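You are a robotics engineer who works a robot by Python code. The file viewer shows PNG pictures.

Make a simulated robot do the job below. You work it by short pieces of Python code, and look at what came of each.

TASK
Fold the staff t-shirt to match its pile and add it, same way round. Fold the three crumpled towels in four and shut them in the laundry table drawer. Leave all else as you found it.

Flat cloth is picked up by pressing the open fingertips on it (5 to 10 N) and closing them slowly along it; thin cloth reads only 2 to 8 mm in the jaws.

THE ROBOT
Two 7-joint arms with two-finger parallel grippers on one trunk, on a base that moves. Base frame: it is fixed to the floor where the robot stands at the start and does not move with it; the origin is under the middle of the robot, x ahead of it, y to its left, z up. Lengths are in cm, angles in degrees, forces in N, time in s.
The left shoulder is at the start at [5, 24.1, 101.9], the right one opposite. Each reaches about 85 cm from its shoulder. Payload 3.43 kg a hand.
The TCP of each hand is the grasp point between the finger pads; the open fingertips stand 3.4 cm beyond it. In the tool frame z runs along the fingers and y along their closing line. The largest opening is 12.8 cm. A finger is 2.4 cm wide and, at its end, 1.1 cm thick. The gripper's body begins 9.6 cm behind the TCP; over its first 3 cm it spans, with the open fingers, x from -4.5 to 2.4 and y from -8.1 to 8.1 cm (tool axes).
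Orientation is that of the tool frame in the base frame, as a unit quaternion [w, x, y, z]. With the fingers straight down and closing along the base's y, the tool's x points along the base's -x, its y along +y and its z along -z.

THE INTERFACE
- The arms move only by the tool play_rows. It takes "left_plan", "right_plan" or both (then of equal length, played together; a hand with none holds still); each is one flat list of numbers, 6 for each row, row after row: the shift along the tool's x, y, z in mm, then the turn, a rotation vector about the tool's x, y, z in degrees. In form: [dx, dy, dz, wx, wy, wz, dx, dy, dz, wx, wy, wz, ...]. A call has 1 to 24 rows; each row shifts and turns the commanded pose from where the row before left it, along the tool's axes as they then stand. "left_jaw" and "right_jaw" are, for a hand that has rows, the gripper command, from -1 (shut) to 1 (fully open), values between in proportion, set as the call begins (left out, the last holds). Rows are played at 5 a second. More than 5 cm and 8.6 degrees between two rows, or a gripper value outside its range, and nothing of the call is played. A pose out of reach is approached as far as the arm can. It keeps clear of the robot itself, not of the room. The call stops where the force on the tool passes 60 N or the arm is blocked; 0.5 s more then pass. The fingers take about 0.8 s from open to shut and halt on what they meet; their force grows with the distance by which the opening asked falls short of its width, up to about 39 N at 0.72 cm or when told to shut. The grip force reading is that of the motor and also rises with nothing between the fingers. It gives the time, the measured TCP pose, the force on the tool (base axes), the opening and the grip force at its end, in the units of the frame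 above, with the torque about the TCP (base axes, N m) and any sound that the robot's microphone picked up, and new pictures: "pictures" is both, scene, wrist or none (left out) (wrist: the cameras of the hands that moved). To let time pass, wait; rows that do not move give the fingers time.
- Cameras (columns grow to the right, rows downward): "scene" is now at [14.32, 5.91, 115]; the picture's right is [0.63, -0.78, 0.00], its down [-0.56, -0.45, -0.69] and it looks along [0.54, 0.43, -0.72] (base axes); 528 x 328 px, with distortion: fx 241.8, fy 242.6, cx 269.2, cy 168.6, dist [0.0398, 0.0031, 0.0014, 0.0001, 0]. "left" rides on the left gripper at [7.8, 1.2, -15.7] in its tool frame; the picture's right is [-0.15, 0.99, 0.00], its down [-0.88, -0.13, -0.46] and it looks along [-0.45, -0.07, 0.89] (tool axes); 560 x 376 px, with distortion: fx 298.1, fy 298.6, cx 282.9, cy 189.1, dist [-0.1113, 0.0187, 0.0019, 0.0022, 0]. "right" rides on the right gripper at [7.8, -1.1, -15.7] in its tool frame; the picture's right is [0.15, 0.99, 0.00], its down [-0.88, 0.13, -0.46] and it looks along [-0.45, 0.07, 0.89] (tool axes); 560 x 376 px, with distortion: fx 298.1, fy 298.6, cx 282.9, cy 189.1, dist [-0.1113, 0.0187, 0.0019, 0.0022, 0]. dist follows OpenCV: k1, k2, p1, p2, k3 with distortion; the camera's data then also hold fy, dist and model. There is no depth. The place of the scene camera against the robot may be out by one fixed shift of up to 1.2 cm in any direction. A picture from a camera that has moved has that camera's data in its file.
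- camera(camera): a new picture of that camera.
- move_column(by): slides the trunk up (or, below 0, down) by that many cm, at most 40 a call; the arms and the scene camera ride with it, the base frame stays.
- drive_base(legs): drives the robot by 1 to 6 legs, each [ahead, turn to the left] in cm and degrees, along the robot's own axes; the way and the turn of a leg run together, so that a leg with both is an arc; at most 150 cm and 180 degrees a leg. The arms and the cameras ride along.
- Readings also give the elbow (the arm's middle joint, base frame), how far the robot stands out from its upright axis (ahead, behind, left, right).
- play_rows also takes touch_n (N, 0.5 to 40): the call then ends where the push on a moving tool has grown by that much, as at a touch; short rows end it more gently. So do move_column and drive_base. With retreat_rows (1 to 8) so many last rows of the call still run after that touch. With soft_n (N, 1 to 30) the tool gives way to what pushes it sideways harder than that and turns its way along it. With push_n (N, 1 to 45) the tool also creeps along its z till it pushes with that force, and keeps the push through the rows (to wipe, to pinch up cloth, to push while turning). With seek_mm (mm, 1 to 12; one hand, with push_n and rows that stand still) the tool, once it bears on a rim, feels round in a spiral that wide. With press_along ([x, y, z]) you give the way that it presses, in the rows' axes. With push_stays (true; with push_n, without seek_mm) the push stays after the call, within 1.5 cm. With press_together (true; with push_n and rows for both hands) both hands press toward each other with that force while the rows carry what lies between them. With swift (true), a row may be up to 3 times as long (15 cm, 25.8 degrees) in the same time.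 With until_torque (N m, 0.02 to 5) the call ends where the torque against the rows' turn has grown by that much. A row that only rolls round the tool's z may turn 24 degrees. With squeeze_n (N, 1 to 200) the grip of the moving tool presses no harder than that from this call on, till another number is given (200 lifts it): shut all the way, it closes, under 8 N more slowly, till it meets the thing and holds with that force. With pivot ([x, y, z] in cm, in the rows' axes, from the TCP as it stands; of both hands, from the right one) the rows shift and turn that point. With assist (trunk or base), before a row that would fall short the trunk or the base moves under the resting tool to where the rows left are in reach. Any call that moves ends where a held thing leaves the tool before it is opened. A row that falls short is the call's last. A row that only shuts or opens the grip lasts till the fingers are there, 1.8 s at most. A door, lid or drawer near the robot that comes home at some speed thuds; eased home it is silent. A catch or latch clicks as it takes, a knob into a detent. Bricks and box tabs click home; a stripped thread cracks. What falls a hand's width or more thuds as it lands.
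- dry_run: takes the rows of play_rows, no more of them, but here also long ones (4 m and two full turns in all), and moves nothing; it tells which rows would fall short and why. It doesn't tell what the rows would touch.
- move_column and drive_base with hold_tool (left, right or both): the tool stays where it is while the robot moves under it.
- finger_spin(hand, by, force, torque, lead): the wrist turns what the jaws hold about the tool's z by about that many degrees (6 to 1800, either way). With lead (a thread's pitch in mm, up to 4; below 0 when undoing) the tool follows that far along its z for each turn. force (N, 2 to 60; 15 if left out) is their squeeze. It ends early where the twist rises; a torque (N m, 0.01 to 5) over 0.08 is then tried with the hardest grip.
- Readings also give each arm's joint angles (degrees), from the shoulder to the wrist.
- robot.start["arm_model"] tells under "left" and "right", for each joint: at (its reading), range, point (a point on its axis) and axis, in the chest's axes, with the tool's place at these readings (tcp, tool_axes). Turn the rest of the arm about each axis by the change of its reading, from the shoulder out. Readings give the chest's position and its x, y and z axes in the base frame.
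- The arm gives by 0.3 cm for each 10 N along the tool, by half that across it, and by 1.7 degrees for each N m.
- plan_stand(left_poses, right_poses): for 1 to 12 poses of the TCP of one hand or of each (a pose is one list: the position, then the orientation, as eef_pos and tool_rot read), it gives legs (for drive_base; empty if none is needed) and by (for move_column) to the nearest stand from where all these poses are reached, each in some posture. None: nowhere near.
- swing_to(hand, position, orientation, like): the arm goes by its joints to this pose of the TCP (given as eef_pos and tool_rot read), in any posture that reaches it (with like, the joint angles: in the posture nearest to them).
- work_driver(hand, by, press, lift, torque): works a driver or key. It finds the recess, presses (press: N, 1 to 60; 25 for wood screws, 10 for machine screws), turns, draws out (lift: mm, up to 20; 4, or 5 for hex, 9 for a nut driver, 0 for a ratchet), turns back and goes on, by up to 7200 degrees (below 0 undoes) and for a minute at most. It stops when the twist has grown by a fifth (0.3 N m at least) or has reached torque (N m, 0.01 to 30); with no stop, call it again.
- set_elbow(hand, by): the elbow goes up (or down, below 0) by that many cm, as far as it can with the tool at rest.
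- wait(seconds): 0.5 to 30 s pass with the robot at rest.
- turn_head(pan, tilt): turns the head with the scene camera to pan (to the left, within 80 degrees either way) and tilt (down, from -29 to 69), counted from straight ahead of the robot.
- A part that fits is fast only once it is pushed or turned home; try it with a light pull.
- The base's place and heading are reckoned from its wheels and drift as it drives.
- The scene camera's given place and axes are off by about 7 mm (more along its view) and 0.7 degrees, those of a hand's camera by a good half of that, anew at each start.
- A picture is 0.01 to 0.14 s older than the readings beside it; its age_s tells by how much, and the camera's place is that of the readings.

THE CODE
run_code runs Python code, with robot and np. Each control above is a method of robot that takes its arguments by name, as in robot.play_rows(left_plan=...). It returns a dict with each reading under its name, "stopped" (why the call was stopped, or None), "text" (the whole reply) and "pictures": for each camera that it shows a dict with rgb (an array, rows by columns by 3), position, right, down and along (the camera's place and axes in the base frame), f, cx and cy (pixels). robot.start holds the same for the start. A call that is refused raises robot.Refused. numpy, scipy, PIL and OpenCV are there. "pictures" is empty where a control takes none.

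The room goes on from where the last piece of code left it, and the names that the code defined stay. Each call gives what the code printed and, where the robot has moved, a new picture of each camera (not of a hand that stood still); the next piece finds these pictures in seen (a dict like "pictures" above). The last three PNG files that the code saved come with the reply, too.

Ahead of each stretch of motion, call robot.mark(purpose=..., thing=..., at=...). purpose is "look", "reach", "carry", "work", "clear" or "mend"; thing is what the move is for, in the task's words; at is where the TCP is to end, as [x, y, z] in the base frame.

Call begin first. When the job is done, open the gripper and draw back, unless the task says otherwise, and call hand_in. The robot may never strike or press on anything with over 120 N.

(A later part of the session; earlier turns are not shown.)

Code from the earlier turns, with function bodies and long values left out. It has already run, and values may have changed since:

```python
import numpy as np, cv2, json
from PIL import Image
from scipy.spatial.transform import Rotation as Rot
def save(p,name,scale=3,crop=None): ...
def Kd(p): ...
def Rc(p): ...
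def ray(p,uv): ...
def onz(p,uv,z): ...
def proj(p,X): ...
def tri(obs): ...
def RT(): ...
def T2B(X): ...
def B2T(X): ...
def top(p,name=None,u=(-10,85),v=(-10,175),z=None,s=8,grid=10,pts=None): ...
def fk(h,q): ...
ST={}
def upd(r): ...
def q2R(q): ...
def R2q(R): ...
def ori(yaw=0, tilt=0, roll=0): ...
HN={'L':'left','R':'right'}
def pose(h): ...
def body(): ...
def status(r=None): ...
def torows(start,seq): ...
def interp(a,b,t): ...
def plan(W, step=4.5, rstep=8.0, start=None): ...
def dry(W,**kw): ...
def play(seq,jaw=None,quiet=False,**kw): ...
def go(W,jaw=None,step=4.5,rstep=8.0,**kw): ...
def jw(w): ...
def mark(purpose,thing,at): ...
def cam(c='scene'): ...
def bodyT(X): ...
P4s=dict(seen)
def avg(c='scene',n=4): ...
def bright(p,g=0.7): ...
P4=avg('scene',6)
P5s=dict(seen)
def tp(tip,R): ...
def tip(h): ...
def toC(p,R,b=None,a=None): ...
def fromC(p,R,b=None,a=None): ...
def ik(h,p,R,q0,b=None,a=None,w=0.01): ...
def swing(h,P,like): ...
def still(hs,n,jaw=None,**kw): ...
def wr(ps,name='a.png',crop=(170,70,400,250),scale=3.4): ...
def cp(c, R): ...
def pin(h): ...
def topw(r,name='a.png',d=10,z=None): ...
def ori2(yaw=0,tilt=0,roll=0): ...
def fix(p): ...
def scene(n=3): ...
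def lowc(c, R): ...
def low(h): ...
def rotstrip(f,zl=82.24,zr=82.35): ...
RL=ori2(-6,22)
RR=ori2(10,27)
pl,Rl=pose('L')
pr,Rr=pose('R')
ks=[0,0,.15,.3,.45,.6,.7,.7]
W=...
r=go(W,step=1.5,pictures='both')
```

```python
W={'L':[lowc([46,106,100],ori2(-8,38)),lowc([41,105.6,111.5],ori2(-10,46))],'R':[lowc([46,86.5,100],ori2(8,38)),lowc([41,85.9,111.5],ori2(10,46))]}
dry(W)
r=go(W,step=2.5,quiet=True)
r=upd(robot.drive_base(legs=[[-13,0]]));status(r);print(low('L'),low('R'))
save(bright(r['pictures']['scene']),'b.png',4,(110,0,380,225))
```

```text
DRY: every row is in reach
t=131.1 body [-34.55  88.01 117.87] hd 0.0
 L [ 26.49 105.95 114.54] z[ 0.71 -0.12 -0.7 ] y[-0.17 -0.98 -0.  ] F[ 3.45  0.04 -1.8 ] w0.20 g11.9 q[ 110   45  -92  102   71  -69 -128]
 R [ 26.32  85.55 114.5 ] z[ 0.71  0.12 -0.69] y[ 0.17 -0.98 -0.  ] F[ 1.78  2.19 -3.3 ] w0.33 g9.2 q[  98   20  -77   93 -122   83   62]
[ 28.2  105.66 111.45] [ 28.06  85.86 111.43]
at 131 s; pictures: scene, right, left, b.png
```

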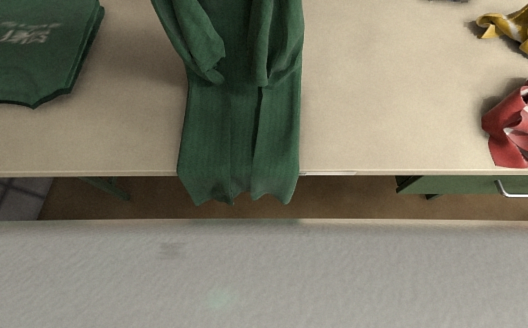

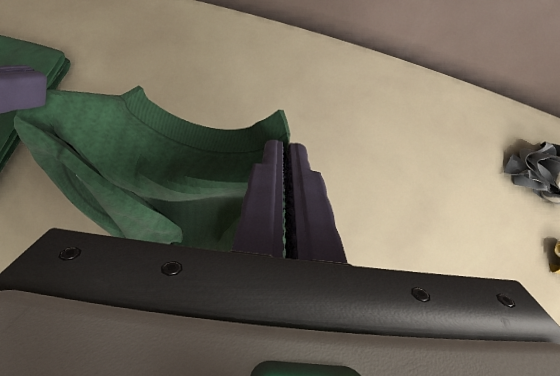

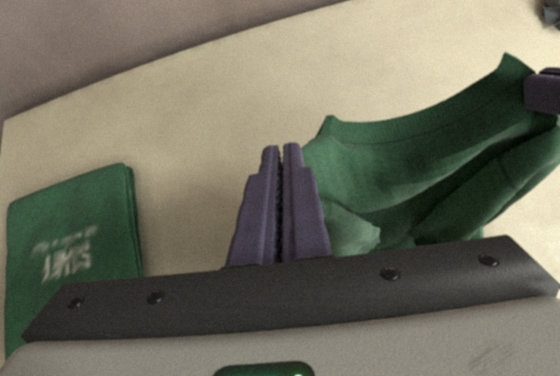

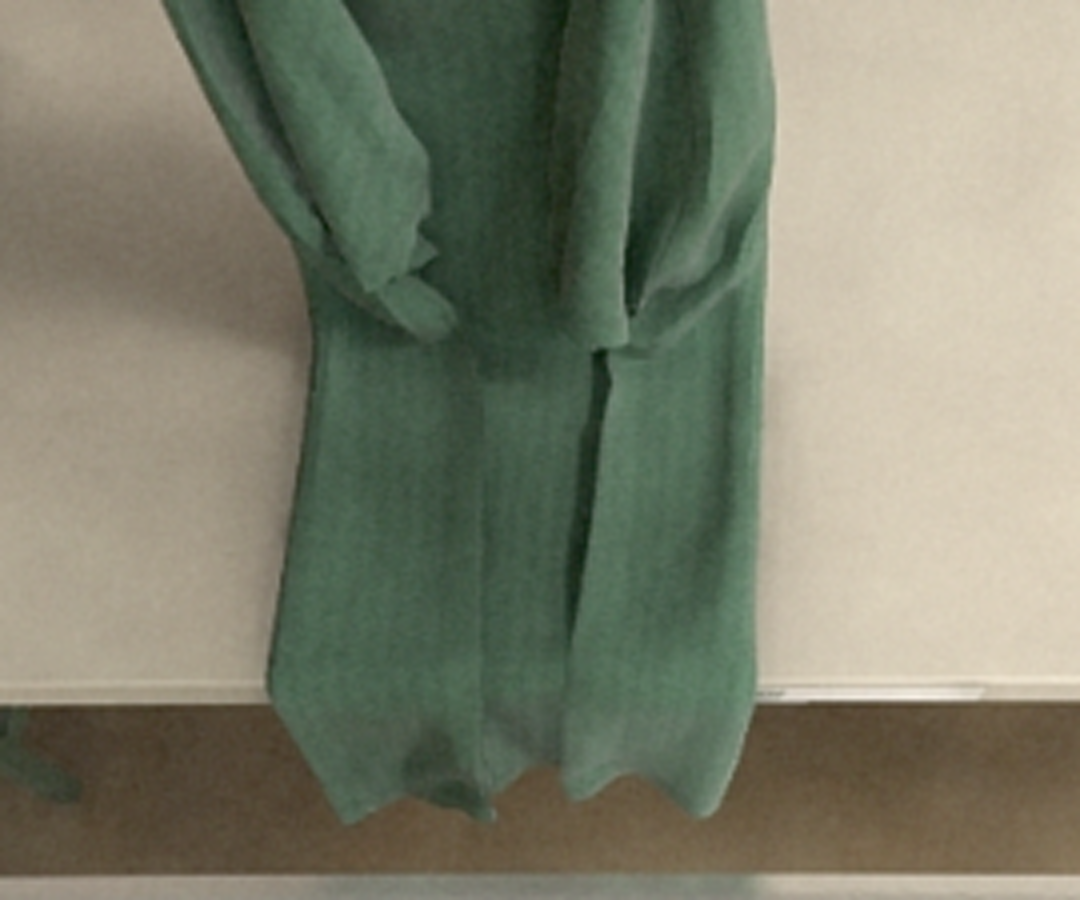

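```python
p=fix(seen['scene'])
def onu(p,uv,u):
    r=ray(p,uv)@RT();o=B2T(p['position']);return o+r*((u-o[0])/r[:,0])[:,None]
for u_ in(-1,-2,-3,-4): print(u_,onu(p,[(197.3,205.2),(286.7,203.4),(246,191.5)],u_).ravel())
print(B2T(onz(p,[(177.3,170),(298.7,170),(188.5,85),(301,85),(140,172)],82.3)))
top(bright(p),'a.png',u=(-12,55),v=(65,125),s=14,grid=5)
```

```text
-1 [ -1.   108.09  58.31  -1.    81.78  59.87  -1.    92.66  70.62]
-2 [ -2.   107.01  61.9   -2.    82.04  63.37  -2.    92.37  73.58]
-3 [ -3.   105.92  65.48  -3.    82.3   66.87  -3.    92.07  76.53]
-4 [ -4.   104.83  69.06  -4.    82.56  70.38  -4.    91.78  79.48]
[[ -0.25 105.81  82.3 ]
 [ -0.31  80.74  82.3 ]
 [ 22.31 106.46  82.3 ]
 [ 22.33  79.03  82.3 ]
 [ -0.66 113.27  82.3 ]]
at 131 s; pictures: a.png
```

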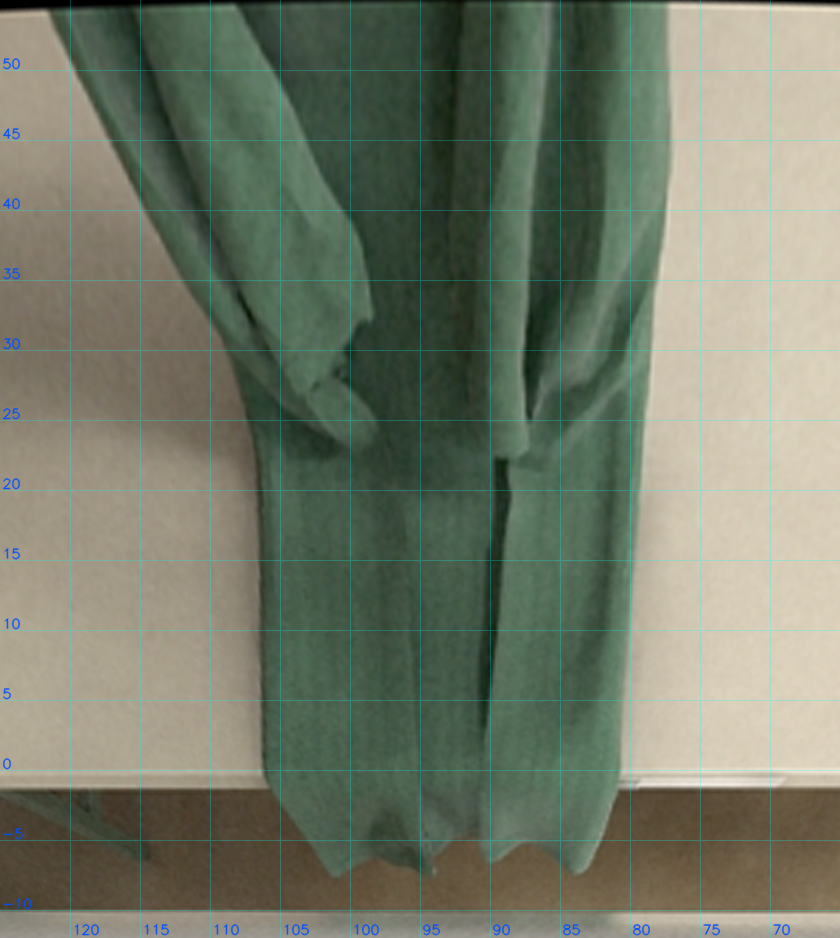

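```python
W={'L':[lowc([43.5,104.3,114.6],ori2(-10,58))],'R':[lowc([43.5,84.6,114.6],ori2(10,58))]}
dry(W)
r=go(W,step=2.5,pictures='both');print(low('L'),low('R'))
p=fix(r['pictures']['scene']);top(bright(p),'a.png',u=(-12,55),v=(65,125),s=14,grid=5)
```

```text
DRY: every row is in reach
t=135.5 body [-34.59  88.01 117.91] hd 0.0
 L [ 41.27 104.69 117.26] z[ 0.83 -0.15 -0.53] y[-0.17 -0.98 -0.  ] F[ 1.88 -1.07 -3.1 ] w0.20 g12.4 q[ 104   30  -91   70   65  -51 -140]
 R [ 41.17  84.14 117.23] z[ 0.84  0.15 -0.53] y[ 0.17 -0.99  0.  ] F[ 1.21  1.31 -4.8 ] w0.33 g9.1 q[  97   11  -78   60 -129   61   45]
 left joints allow a turn about the tool's z of: [30.0, -360.0] | right joints allow a turn about the tool's z of: [150.0, -230.0]
[ 43.58 104.29 114.6 ] [ 43.49  84.55 114.58]
at 136 s; pictures: scene, right, left, a.png
```

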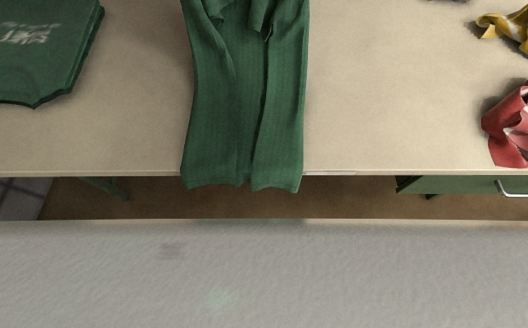

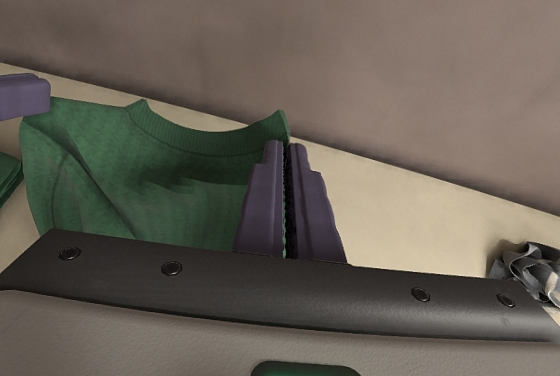

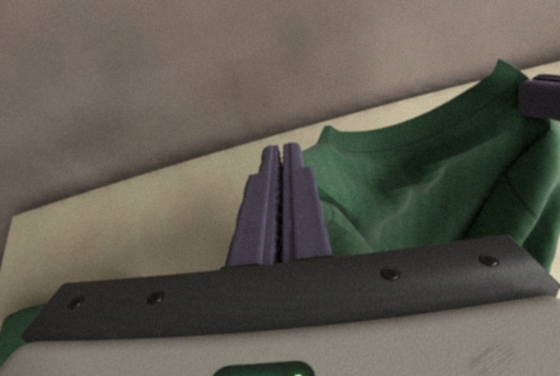

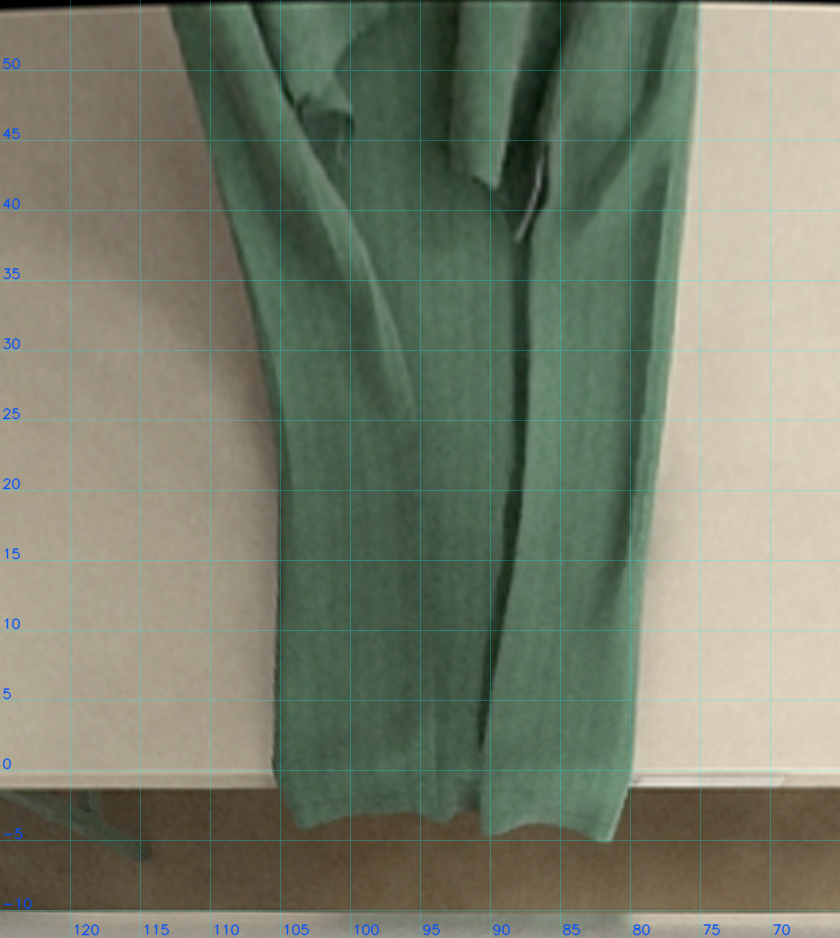

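```python
mark('work','staff t-shirt',[-7,103.5,85])
r=upd(robot.drive_base(legs=[[-19,0]]));status(r);print(low('L'),low('R'))
def tpp(c,R): return tp(c,R)
W={'L':[],'R':[]}
for u_,z_,t_ in[(20,109.5,68),(12,101.5,78),(5,94.5,88)]:
    W['L'].append(tp([u_,103.6,z_],ori2(-10,t_)));W['R'].append(tp([u_,83.8,z_],ori2(10,t_)))
W3={'L':W['L']+[tp([-4,103.6,84.5],ori2(-10,98))],'R':W['R']+[tp([-4,83.8,84.5],ori2(10,98))]}
dry(W3)
save(bright(r['pictures']['scene']),'b.png',4,(110,0,380,225))
```

```text
t=138.2 body [-53.19  88.54 117.91] hd 0.0
 L [ 22.25 104.74 117.3 ] z[ 0.84 -0.15 -0.53] y[-0.17 -0.98 -0.  ] F[ 2.69 -0.05 -1.5 ] w0.20 g12.4 q[ 104   30  -91   70   65  -51 -140]
 R [ 22.17  84.21 117.27] z[ 0.83  0.15 -0.53] y[ 0.17 -0.98  0.  ] F[ 1.67  2.53 -5.4 ] w0.33 g9.0 q[  97   11  -78   60 -129   61   45]
[ 24.56 104.34 114.65] [ 24.49  84.61 114.62]
DRY: right hand would fall short: row 2, 3, 4 (row 2: joint 3, 5 at its end (1 is at the shoulder); short by 3.5 cm and 3.0 degrees; another posture of the arm reaches the last pose; with assist the robot looks for a place from which the rows are in reach)
at 139 s; pictures: scene, right, left, b.png
```

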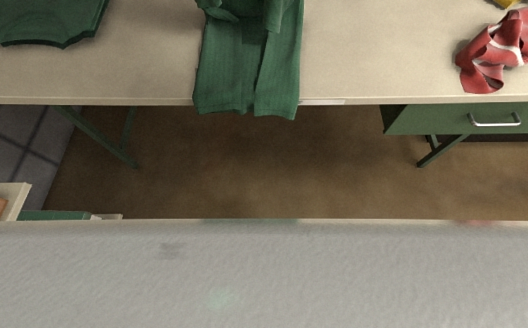

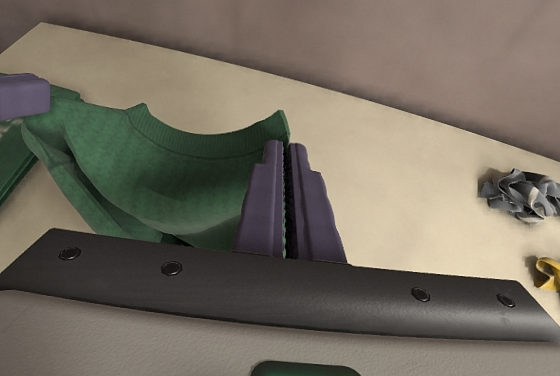

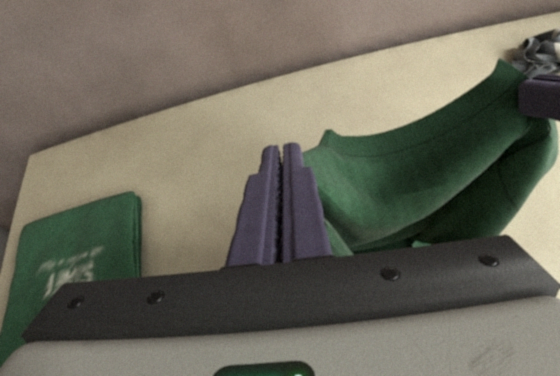

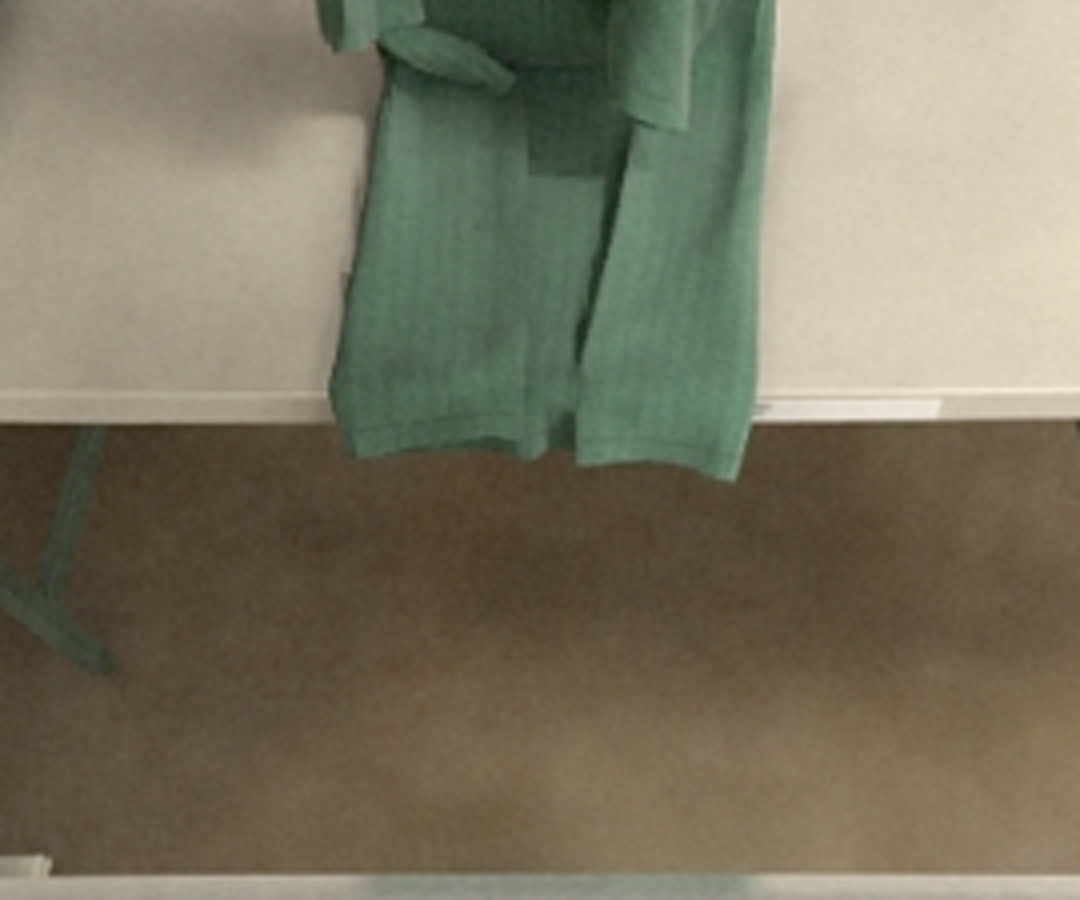

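```python
def follow(h,seq,q0=None,b=None,a=None,show=True):
    q=np.array(ST[HN[h]+'_joint angles'] if q0 is None else q0,float);worst=0
    for P in seq:
        q,e=ik(h,P[0],P[1],q,b,a);worst=max(worst,e)
        if show: print(h,P[0],np.round(q).astype(int),round(e,2))
    return q,worst
for yaw,ts in[(10,(64,70,76,82)),(22,(66,74,82,92)),(32,(66,74,82,92)),(22,(62,68,74,80))]:
    Wt={'R':[tp([u_,83.8,z_],ori2(yaw,t_)) for (u_,z_),t_ in zip([(20,109.5),(12,101.5),(5,94.5),(-4,84.5)],ts)]}
    print(yaw,ts);seq=plan(Wt,step=3)
    print(robot.dry_run(right_plan=torows(pose('R'),seq['R']))['text'])
    print(follow('R',seq['R'],show=False))
```

```text
10 (64, 70, 76, 82)
right hand would fall short: row 9, 10, 11, 12, 13, 14, 15, 16 (row 9: joint 3, 5 at its end (1 is at the shoulder); short by 0.9 cm and 1.0 degrees; another posture of the arm reaches the last pose; with assist the robot looks for a place from which the rows are in reach)
(array([  91.28,  -11.5 , -145.  ,  113.78, -162.  ,  105.73,  150.87]), 6.676444812361819)
22 (66, 74, 82, 92)
right hand would fall short: row 6, 7, 8, 9, 10, 11, 12, 13, 14, 15, 16 (row 6: joint 5 at its end (1 is at the shoulder); short by 0.4 cm and 0.0 degrees; another posture of the arm reaches the last pose; with assist the robot looks for a place from which the rows are in reach)
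(array([ -17.06,    9.55,  -25.68,  104.77, -141.06,   -8.46,  -37.91]), 2.1537539981176796)
32 (66, 74, 82, 92)
every row is in reach
(array([ -10.89,   21.73,  -29.82,  103.95, -162.  ,   -8.61,   -5.09]), 0.062179509360402854)
22 (62, 68, 74, 80)
right hand would fall short: row 8, 9, 10, 11, 12, 13, 14, 15, 16 (row 8: joint 5 at its end (1 is at the shoulder); short by 2.0 cm and 1.0 degrees; another posture of the arm reaches the last pose; with assist the robot looks for a place from which the rows are in reach)
(array([ -22.91,   -7.78,  -13.08,  115.4 , -148.58,   19.73,  -44.25]), 2.7509934731942205)
at 141 s; pictures: scene
```

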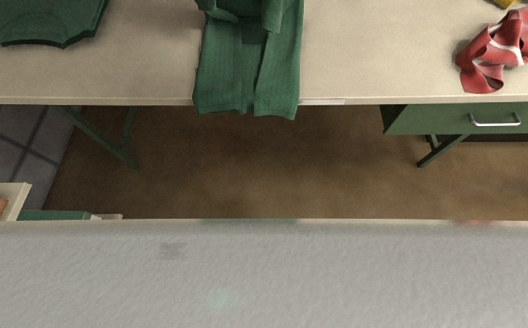

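```python
W={'L':[tp([u_,103.6,z_],ori2(-14,t_)) for u_,z_,t_ in[(20,109.5,66),(12,101.5,75),(5,94.5,83),(-1,88.5,90)]],
   'R':[tp([u_,83.8,z_],ori2(32,t_)) for u_,z_,t_ in[(20,109.5,66),(12,101.5,74),(5,94.5,82),(-1,88.5,89)]]}
seq=plan(W,step=2.6)
print(robot.dry_run(left_plan=torows(pose('L'),seq['L']),right_plan=torows(pose('R'),seq['R']))['text'])
r=play(seq,pictures='both');print(tip('L'),tip('R'))
save(bright(r['pictures']['scene']),'b.png',4,(110,0,380,225))
```

```text
every row is in reach
t=145.9 body [-53.25  88.53 117.89] hd 0.0
 L [ -4.34 104.46  88.52] z[ 0.97 -0.24  0.  ] y[-0.24 -0.97 -0.  ] F[ 4.05 -0.76 -1.4 ] w0.20 g12.3 q[ 40  53 -96 115 -63 -64 -63]
 R [-3.79 82.06 88.56] z[ 0.85  0.53 -0.02] y[ 0.53 -0.85 -0.  ] F[ 3.08  4.52 -5.7 ] w0.33 g9.7 q[  -6   20  -27  110 -157    6   -9]
 left joints allow a turn about the tool's z of: [130.0, -360.0] | right joints allow a turn about the tool's z of: [120.0, -170.0]
[ -1.04 103.63  88.52] [-0.9  83.86 88.49]
at 146 s; pictures: scene, right, left, b.png
```

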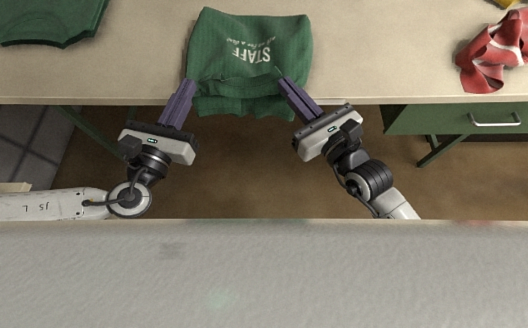

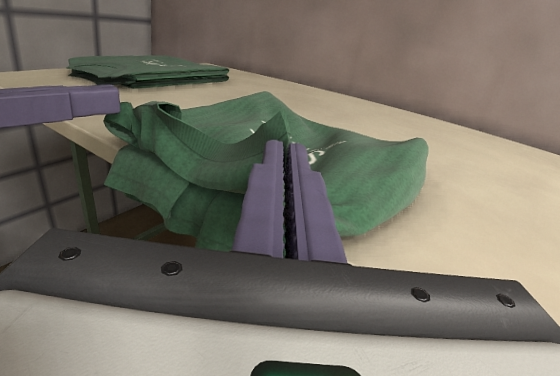

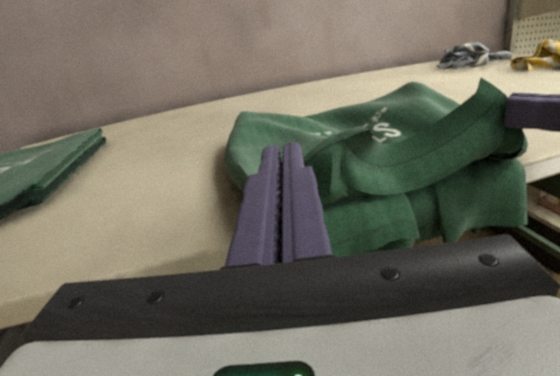

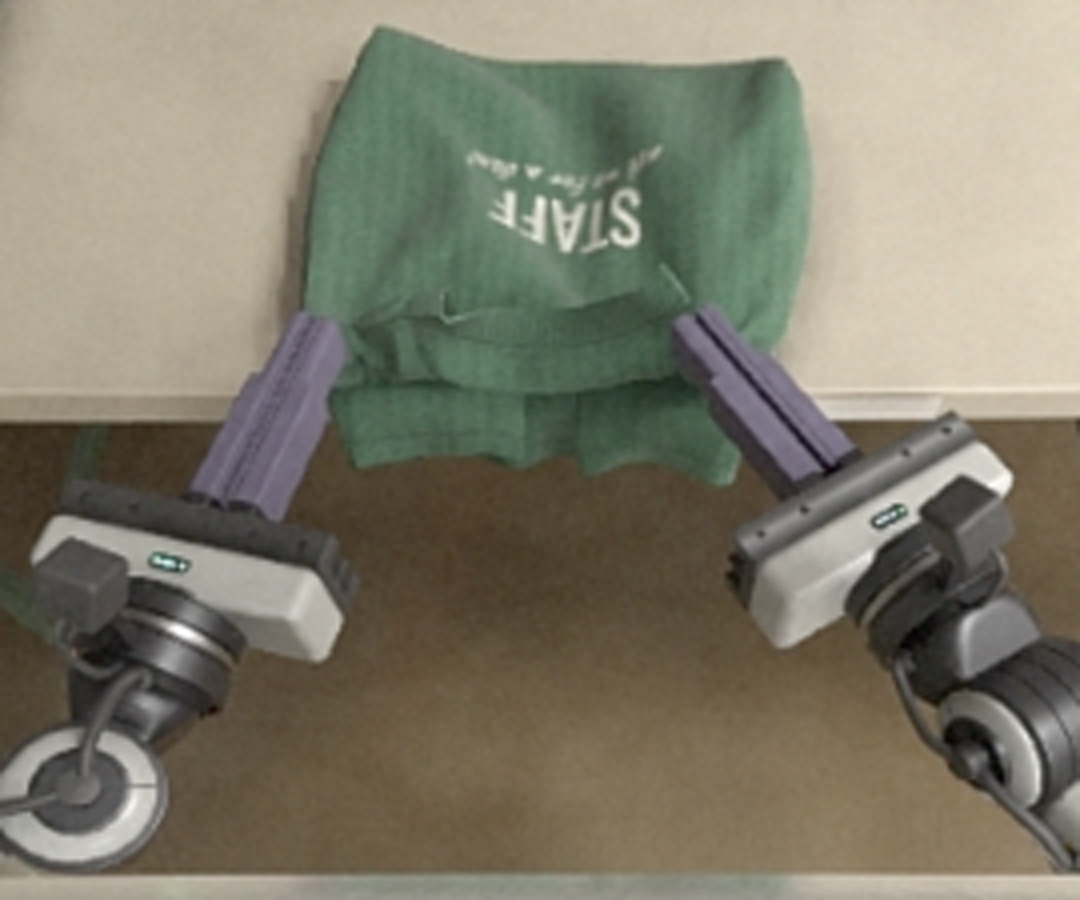

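```python
top(bright(fix(seen['scene']),.8),'a.png',u=(-15,45),v=(65,125),s=14,grid=5,z=83)
W={'L':[tp([-3.5,103.4,85.5],ori2(-14,97)),tp([-4.8,103.2,83.0],ori2(-14,105))],'R':[tp([-3.5,83.2,85.5],ori2(32,96)),tp([-4.8,82.9,83.0],ori2(32,104))]}
seq=plan(W,step=1.5)
print(robot.dry_run(left_plan=torows(pose('L'),seq['L']),right_plan=torows(pose('R'),seq['R']))['text'])
r=play(seq,pictures='both');print(tip('L'),tip('R'))
save(bright(r['pictures']['scene']),'b.png',5,(130,0,360,160))
top(bright(fix(r['pictures']['scene']),.8),'c.png',u=(-15,45),v=(65,125),s=14,grid=5,z=83)
```

```text
every row is in reach
t=152.0 body [-53.25  88.53 117.98] hd 0.0
 L [ -8.04 103.92  82.04] z[ 0.94 -0.23  0.25] y[-0.24 -0.97  0.01] F[ 2.73 -1.    0.6 ] w0.20 g12.2 q[  31   40 -100   91  -87  -80  -45]
 R [-7.58 81.17 82.14] z[0.82 0.51 0.25] y[ 0.53 -0.85  0.  ] F[ 4.21  2.32 -6.2 ] w0.33 g9.6 q[   0   27  -48   87 -142  -39  -17]
 left joints allow a turn about the tool's z of: [130.0, -210.0] | right joints allow a turn about the tool's z of: [200.0, -170.0]
[ -4.84 103.13  82.9 ] [-4.78 82.91 82.97]
at 152 s; pictures: scene, right, left, a.png, b.png, c.png
```

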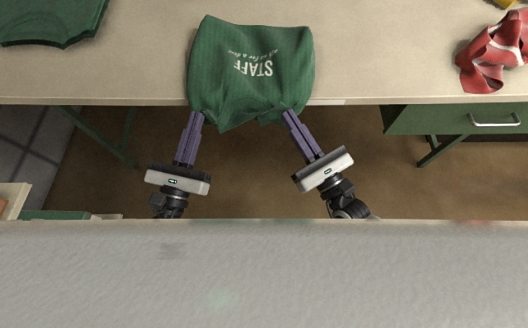

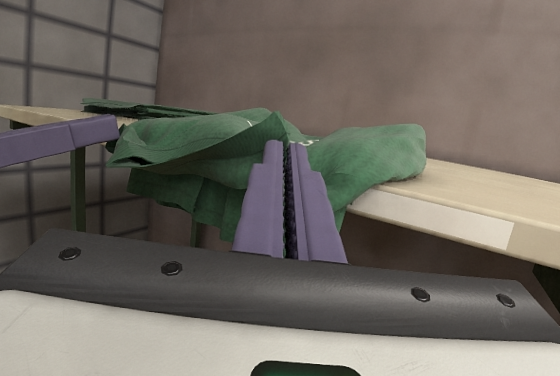

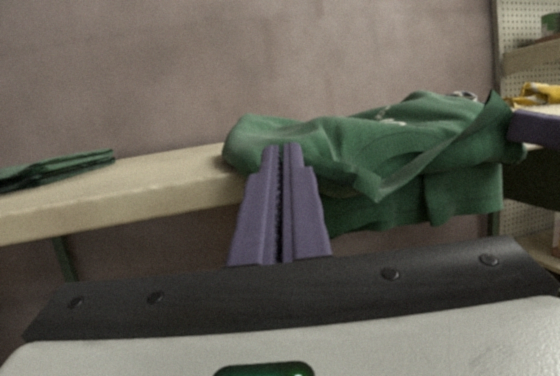

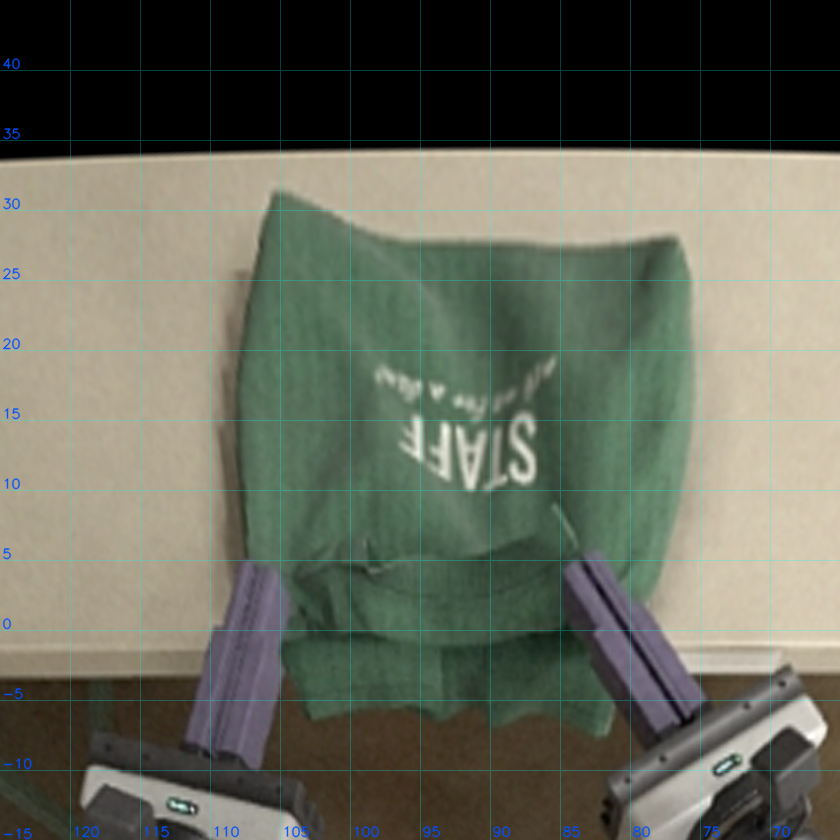

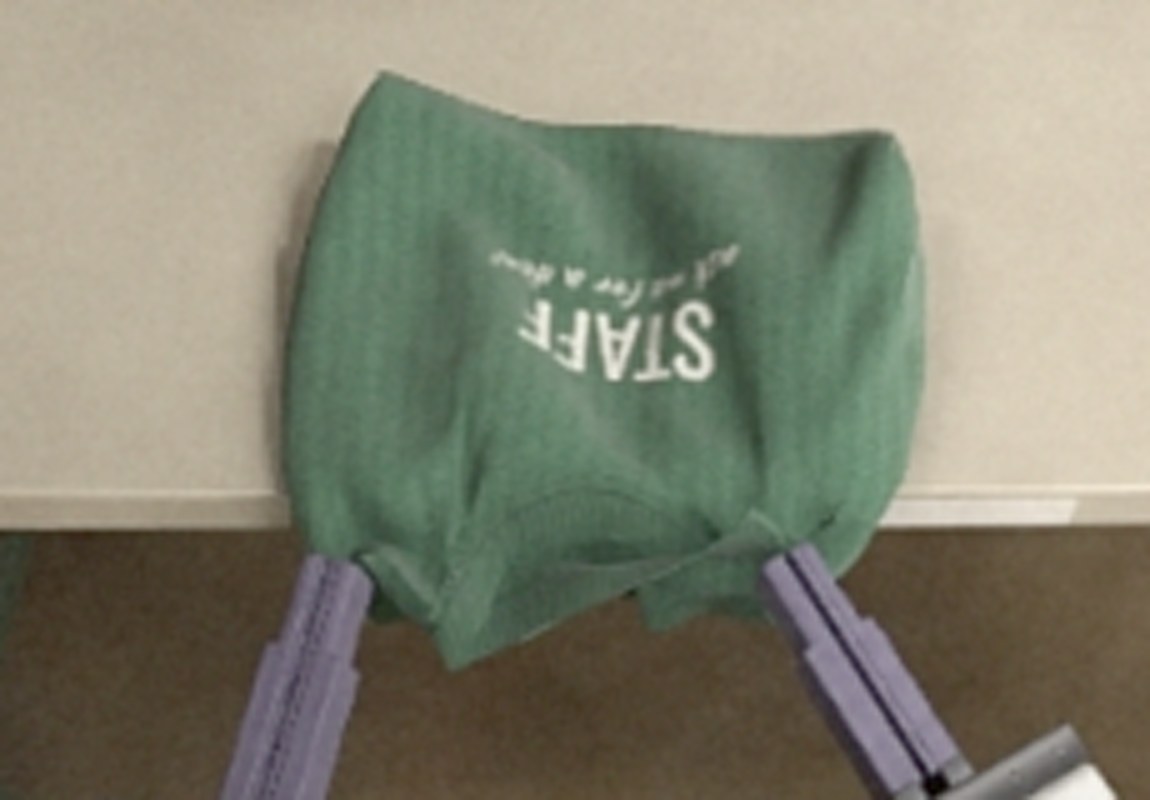

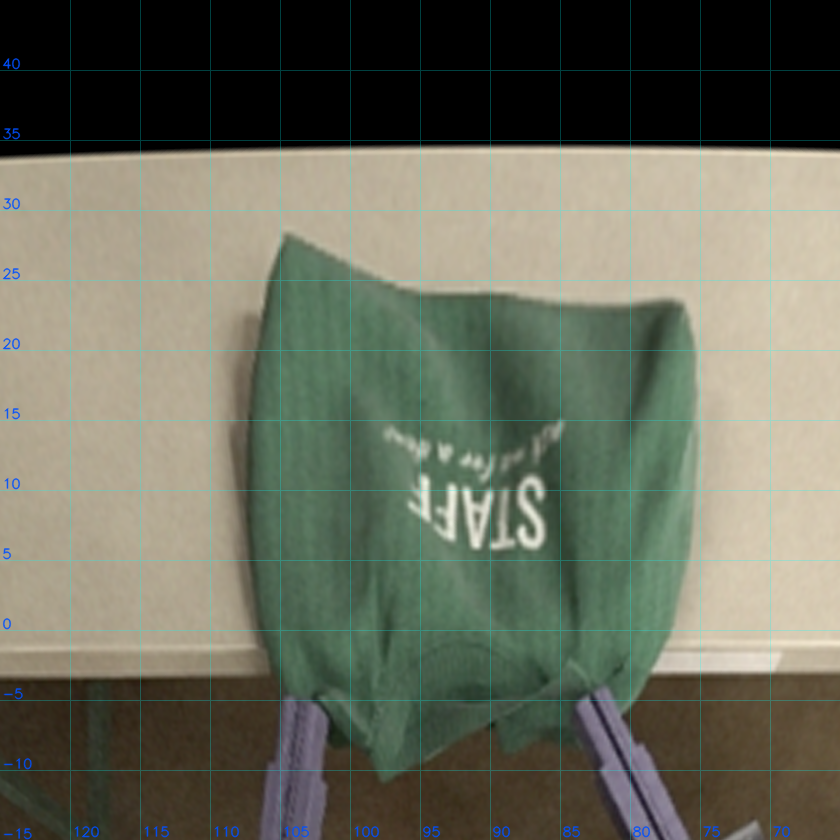

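```python
P9=dict(seen)
def rz(a): return Rot.from_euler('z',a,degrees=True).as_matrix()
def flat(h,yaw,tilt): # jaws one above the other, camera on the outer side
    return ori2(yaw,tilt)@rz(-90 if h=='L' else 90)
mark('clear','staff t-shirt',[-10,103,81])
pl=pose('L');pr=pose('R')
W={'L':[pl,pl,pl,tp([-7.5,103.8,81.5],pl[1]),tp([-11,104,80],pl[1])],'R':[pr,pr,pr,tp([-7.3,81.5,81.5],pr[1]),tp([-11,80.5,80],pr[1])]}
r=go(W,jaw={'L':jw(2.8),'R':jw(2.8)},step=2,quiet=True)
mark('reach','staff t-shirt',[-15,103,78])
W={'L':[tp([-12,102.5,78.5],flat('L',-10,100))],'R':[tp([-12,82.5,78.5],flat('R',14,100))]}
seq=plan(W)
print(robot.dry_run(left_plan=torows(pose('L'),seq['L']),right_plan=torows(pose('R'),seq['R']))['text'])
r=play(seq,jaw={'L':1,'R':1},pictures='both')
save(bright(r['pictures']['scene']),'b.png',5,(130,0,360,160))
def upr(p,h): # upright picture of a rolled hand camera
    d=np.array(p['right'])[2]
    return np.ascontiguousarray(np.rot90(bright(p,.8)['rgb'],1 if d>0 else -1))
Image.fromarray(cv2.resize(np.hstack([upr(r['pictures']['left'],'L'),upr(r['pictures']['right'],'R')]),None,fx=2,fy=2,interpolation=cv2.INTER_CUBIC)).save('a.png')
```

```text
every row is in reach
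t=160.3 body [-53.25  88.53 117.92] hd 0.0
 L [-15.32 103.15  77.87] z[ 0.97 -0.17  0.17] y[-0.17  0.03  0.99] F[ 2.84 -0.62 -0.1 ] w12.75 g0.0 q[  21   38 -101   91  -87  -87   39]
 R [-15.3   81.74  77.87] z[0.95 0.24 0.17] y[ 0.17  0.05 -0.99] F[ 1.96  1.72 -5.  ] w12.79 g0.1 q[   6   28  -80   87 -101  -70   35]
 left joints allow a turn about the tool's z of: [210.0, -130.0] | right joints allow a turn about the tool's z of: [130.0, -20.0]
at 160 s; pictures: scene, right, left, b.png, a.png
```

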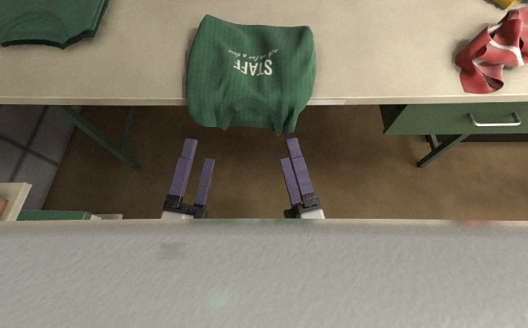

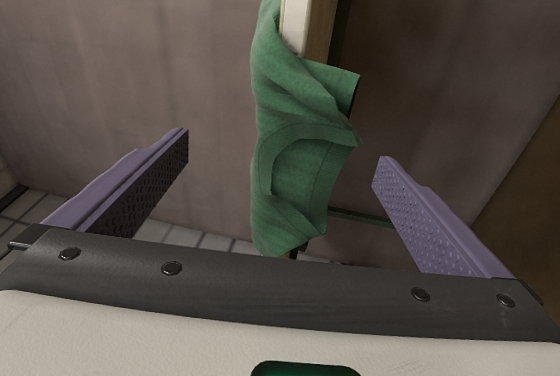

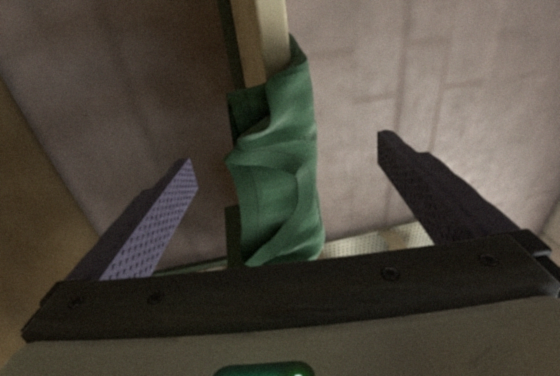

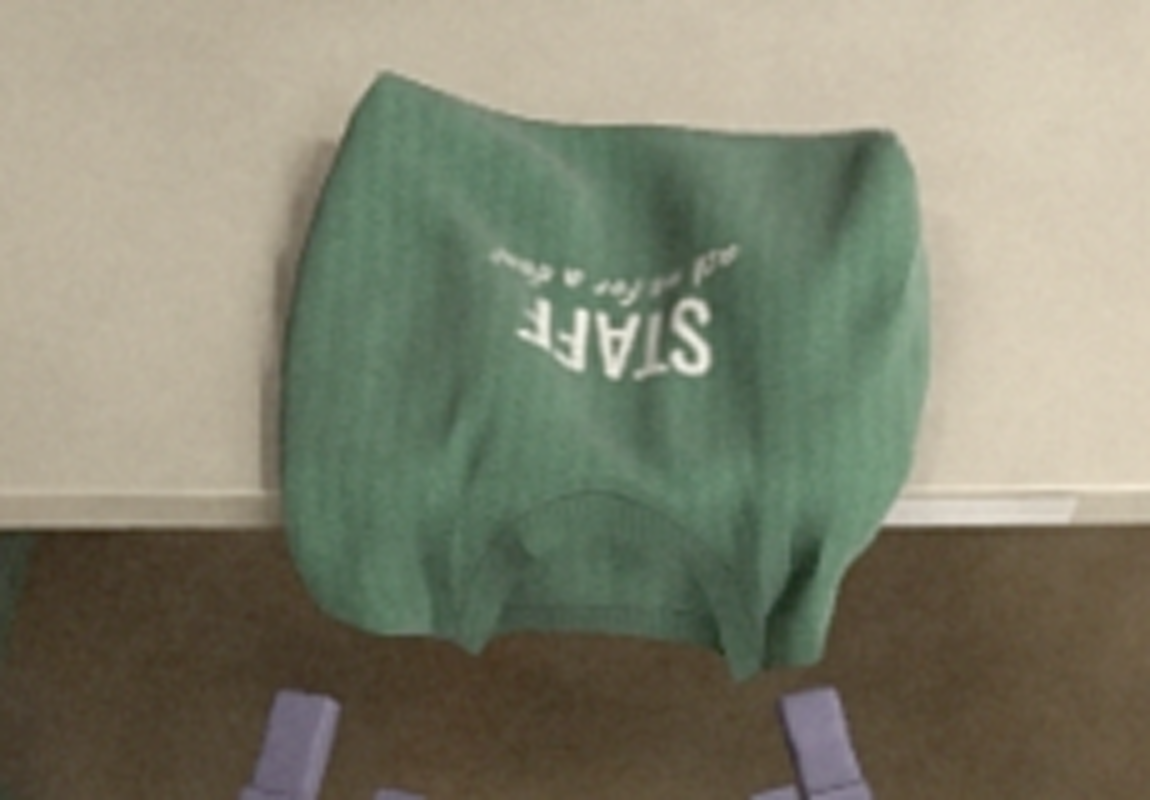

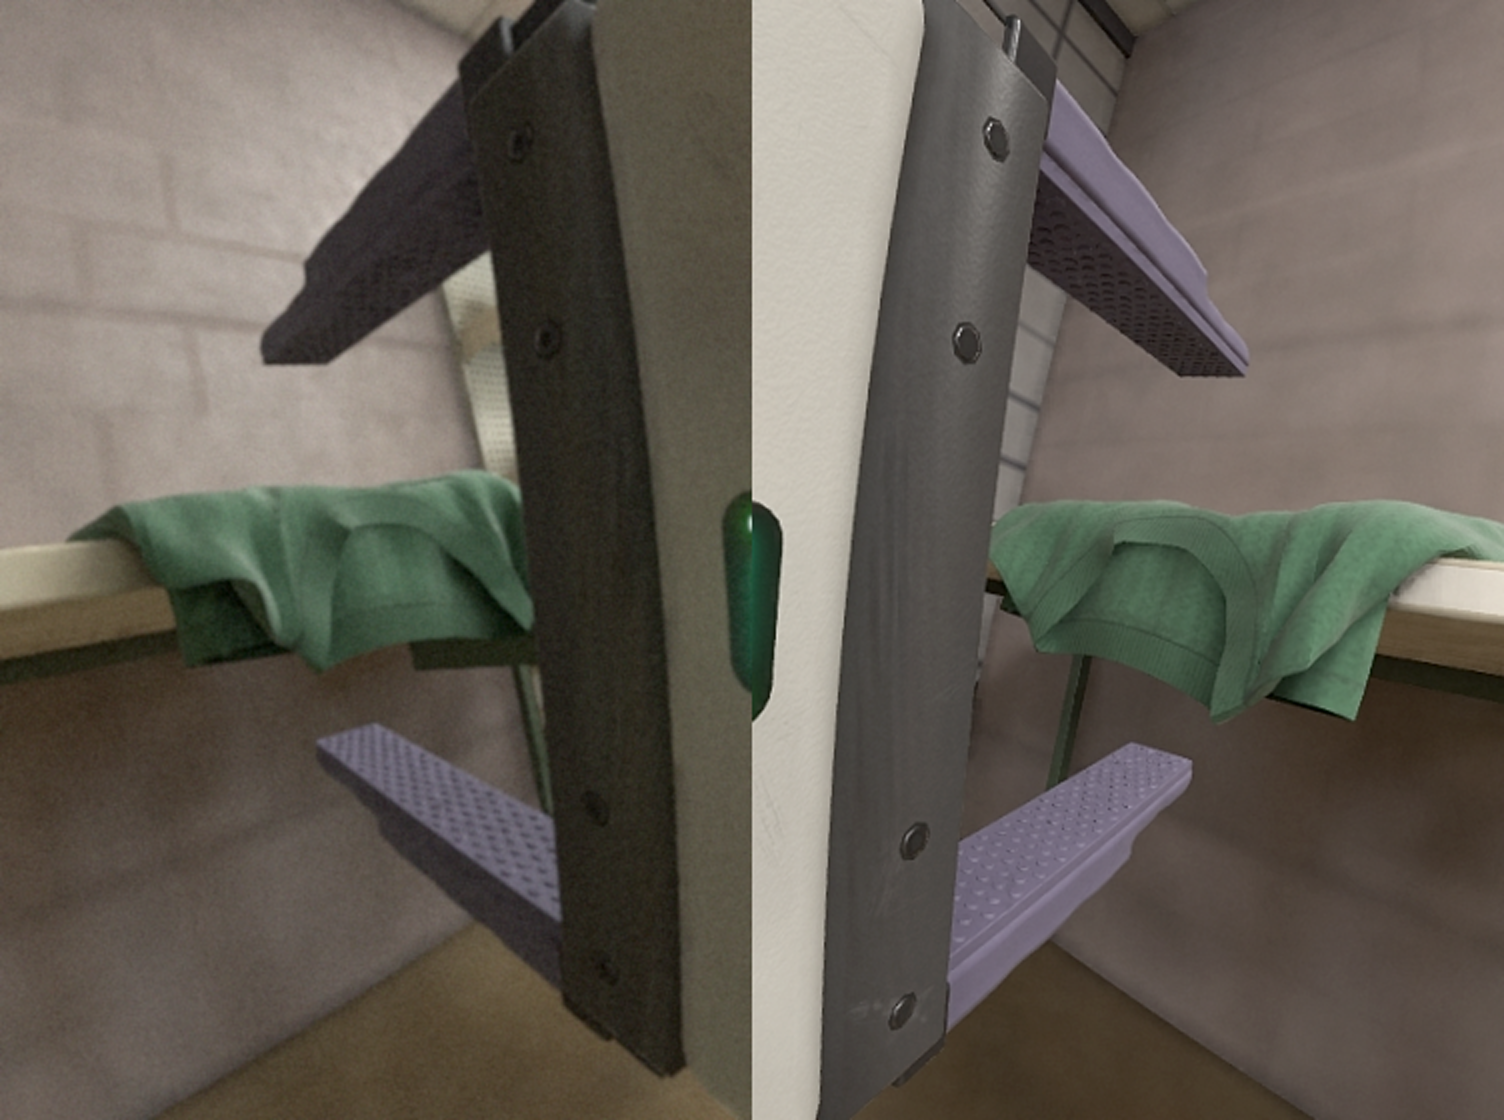

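```python
Ps=fix(seen['scene']);Pl=seen['left'];Pr=seen['right']
def T3(obs):
    X,e=tri(obs);return B2T(X),e
print('L collar tip',T3([(Ps,(224.3,130.7)),(Pl,(225,160)),(Pr,(326,233))]))
print('R collar tip',T3([(Ps,(277.7,136.1)),(Pr,(360,146))]))
print('R hem corner',T3([(Ps,(293.7,132.1)),(Pr,(360,75))]))
print('L hem corner',T3([(Pl,(228,94)),(Pr,(305,250))]))
print('L shoulder',onu(Pl,[(238,142)],-4.5),'R shoulder',onu(Pr,[(346,117)],-4.5))
print('edge top/bottom L',onu(Pl,[(286,10),(256,10)],-0.5),' R',onu(Pr,[(284,10),(308,10)],-0.5))
print('fold L corner',T3([(Ps,(207,14)),(P9['left'],(244,112))]),'R',T3([(Ps,(308,26)),(P9['right'],(421,125))]))
```

```text
L collar tip (array([-3.24, 98.71, 73.35]), [0.58, 0.45, 0.49])
R collar tip (array([-4.93, 84.33, 72.6 ]), [0.27, 0.27])
R hem corner (array([-4.06, 79.27, 73.82]), [1.15, 1.15])
L hem corner (array([ -1.19, 104.73,  75.32]), [0.08, 0.08])
L shoulder [[ -4.5  101.23  75.45]] R shoulder [[-4.5  81.75 74.52]]
edge top/bottom L [[ -0.5  111.04  81.85]
 [ -0.5  111.4   79.23]]  R [[-0.5  74.79 81.51]
 [-0.5  74.53 79.45]]
fold L corner (array([ 20.91, 102.74,  87.98]), [0.4, 0.4]) R (array([16.55, 76.96, 88.01]), [0.4, 0.4])
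at 160 s; pictures: none, as the robot has not moved
```

```python
def flat2(h,yaw,tilt): # turned by yaw in the plane of the cloth, which is pitched by tilt
    return Rot.from_euler('y',90-tilt,degrees=True).as_matrix()@flat(h,yaw,90)
YL,YR=0,24
def both(u,z,t,vl=101.0,vr=83.6,dz=0):
    return tp([u,vl,z],flat2('L',YL,t)),tp([u,vr,z+dz],flat2('R',YR,t))
def WW(L): return {'L':[x[0] for x in L],'R':[x[1] for x in L]}
Wa=WW([both(-7.5,77.3,118,vr=81.2,dz=-.5),both(-3,79.8,120,vr=82.8,dz=-.6),both(-0.2,82.0,120,dz=-.5)])
Wall=WW([both(-7.5,77.3,118,vr=81.2,dz=-.5),both(-0.2,82.0,120,dz=-.5),both(-2.9,80.9,120),both(-2,88,100),both(8,102,80),both(18,116,70)])
seq=plan(Wall)
print(robot.dry_run(left_plan=torows(pose('L'),seq['L'][:24]),right_plan=torows(pose('R'),seq['R'][:24]))['text'])
print('shelf',T3([(P4,(305/3,458/3)),(P4s['left'],(349,208))]),T3([(P4,(468/3,760/3)),(P4s['left'],(349,208))]),T3([(P4,(567/3,933/3)),(P4s['left'],(319,145))]))
print(B2T(P4['position']))
for nm,uv in[('upper',(305/3,458/3)),('mid',(468/3,760/3)),('low',(567/3,933/3))]: print(nm,onu(P4,[uv],-11),onu(P4,[uv],-10))
save(bright(P5s['left']),'a.png',2)
```

```text
every row is in reach
shelf (array([-22.57, 134.64, 110.74]), [8.18, 8.18]) (array([-12.41, 162.66,  55.76]), [0.26, 0.26]) (array([-11.94, 159.66,  11.13]), [0.35, 0.35])
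[-18.55 103.01 132.14]
upper [[-11.   172.89  92.71]] [[-10.   182.15  87.48]]
mid [[-11.   174.83  40.58]] [[-10.   184.34  28.45]]
low [[-11.   165.54  -0.8 ]] [[-10.   173.83 -18.41]]
at 160 s; pictures: scene, a.png
```

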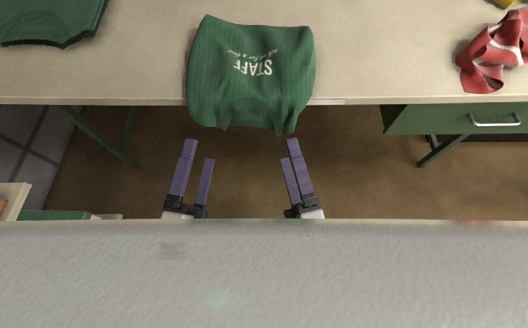

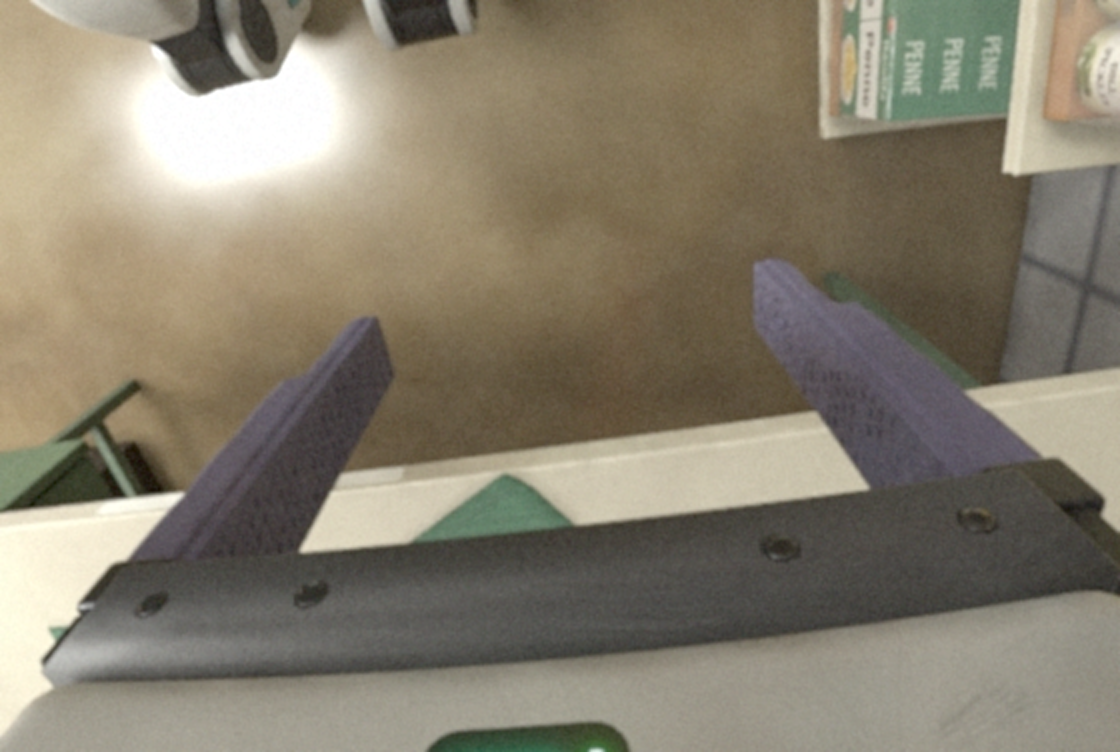

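```python
mark('reach','staff t-shirt',[-3,101,80.5])
r=go(Wa,step=[3,2,1.5],pictures='both');print(tip('L'),tip('R'))
def uprs(r,name='a.png',sc=2.6):
    ims=[]
    for h in 'LR':
        p=r['pictures'][HN[h]];q=dict(p);q['rgb']=p['rgb'][0:270,40:520];ims.append(upr(q,h))
    Image.fromarray(cv2.resize(np.hstack(ims),None,fx=sc,fy=sc,interpolation=cv2.INTER_CUBIC)).save(name)
uprs(r)
```

```text
t=162.6 body [-53.25  88.53 117.92] hd 0.0
 L [ -3.08 100.95  80.37] z[ 0.87 -0.    0.5 ] y[-0.5   0.    0.87] F[ 1.37 -2.79 -0.6 ] w12.75 g0.0 q[ 27  14 -92  53 -91 -93  52]
 R [-2.88 82.18 80.01] z[0.79 0.41 0.46] y[ 0.5  -0.   -0.87] F[ 2.45  3.77 -5.6 ] w12.79 g0.1 q[  26   18  -83   54 -117  -74   57]
 left joints allow a turn about the tool's z of: [220.0, -120.0] | right joints allow a turn about the tool's z of: [110.0, -240.0]
[ -0.14 100.94  82.07] [-0.19 83.57 81.56]
at 163 s; pictures: scene, right, left, a.png
```

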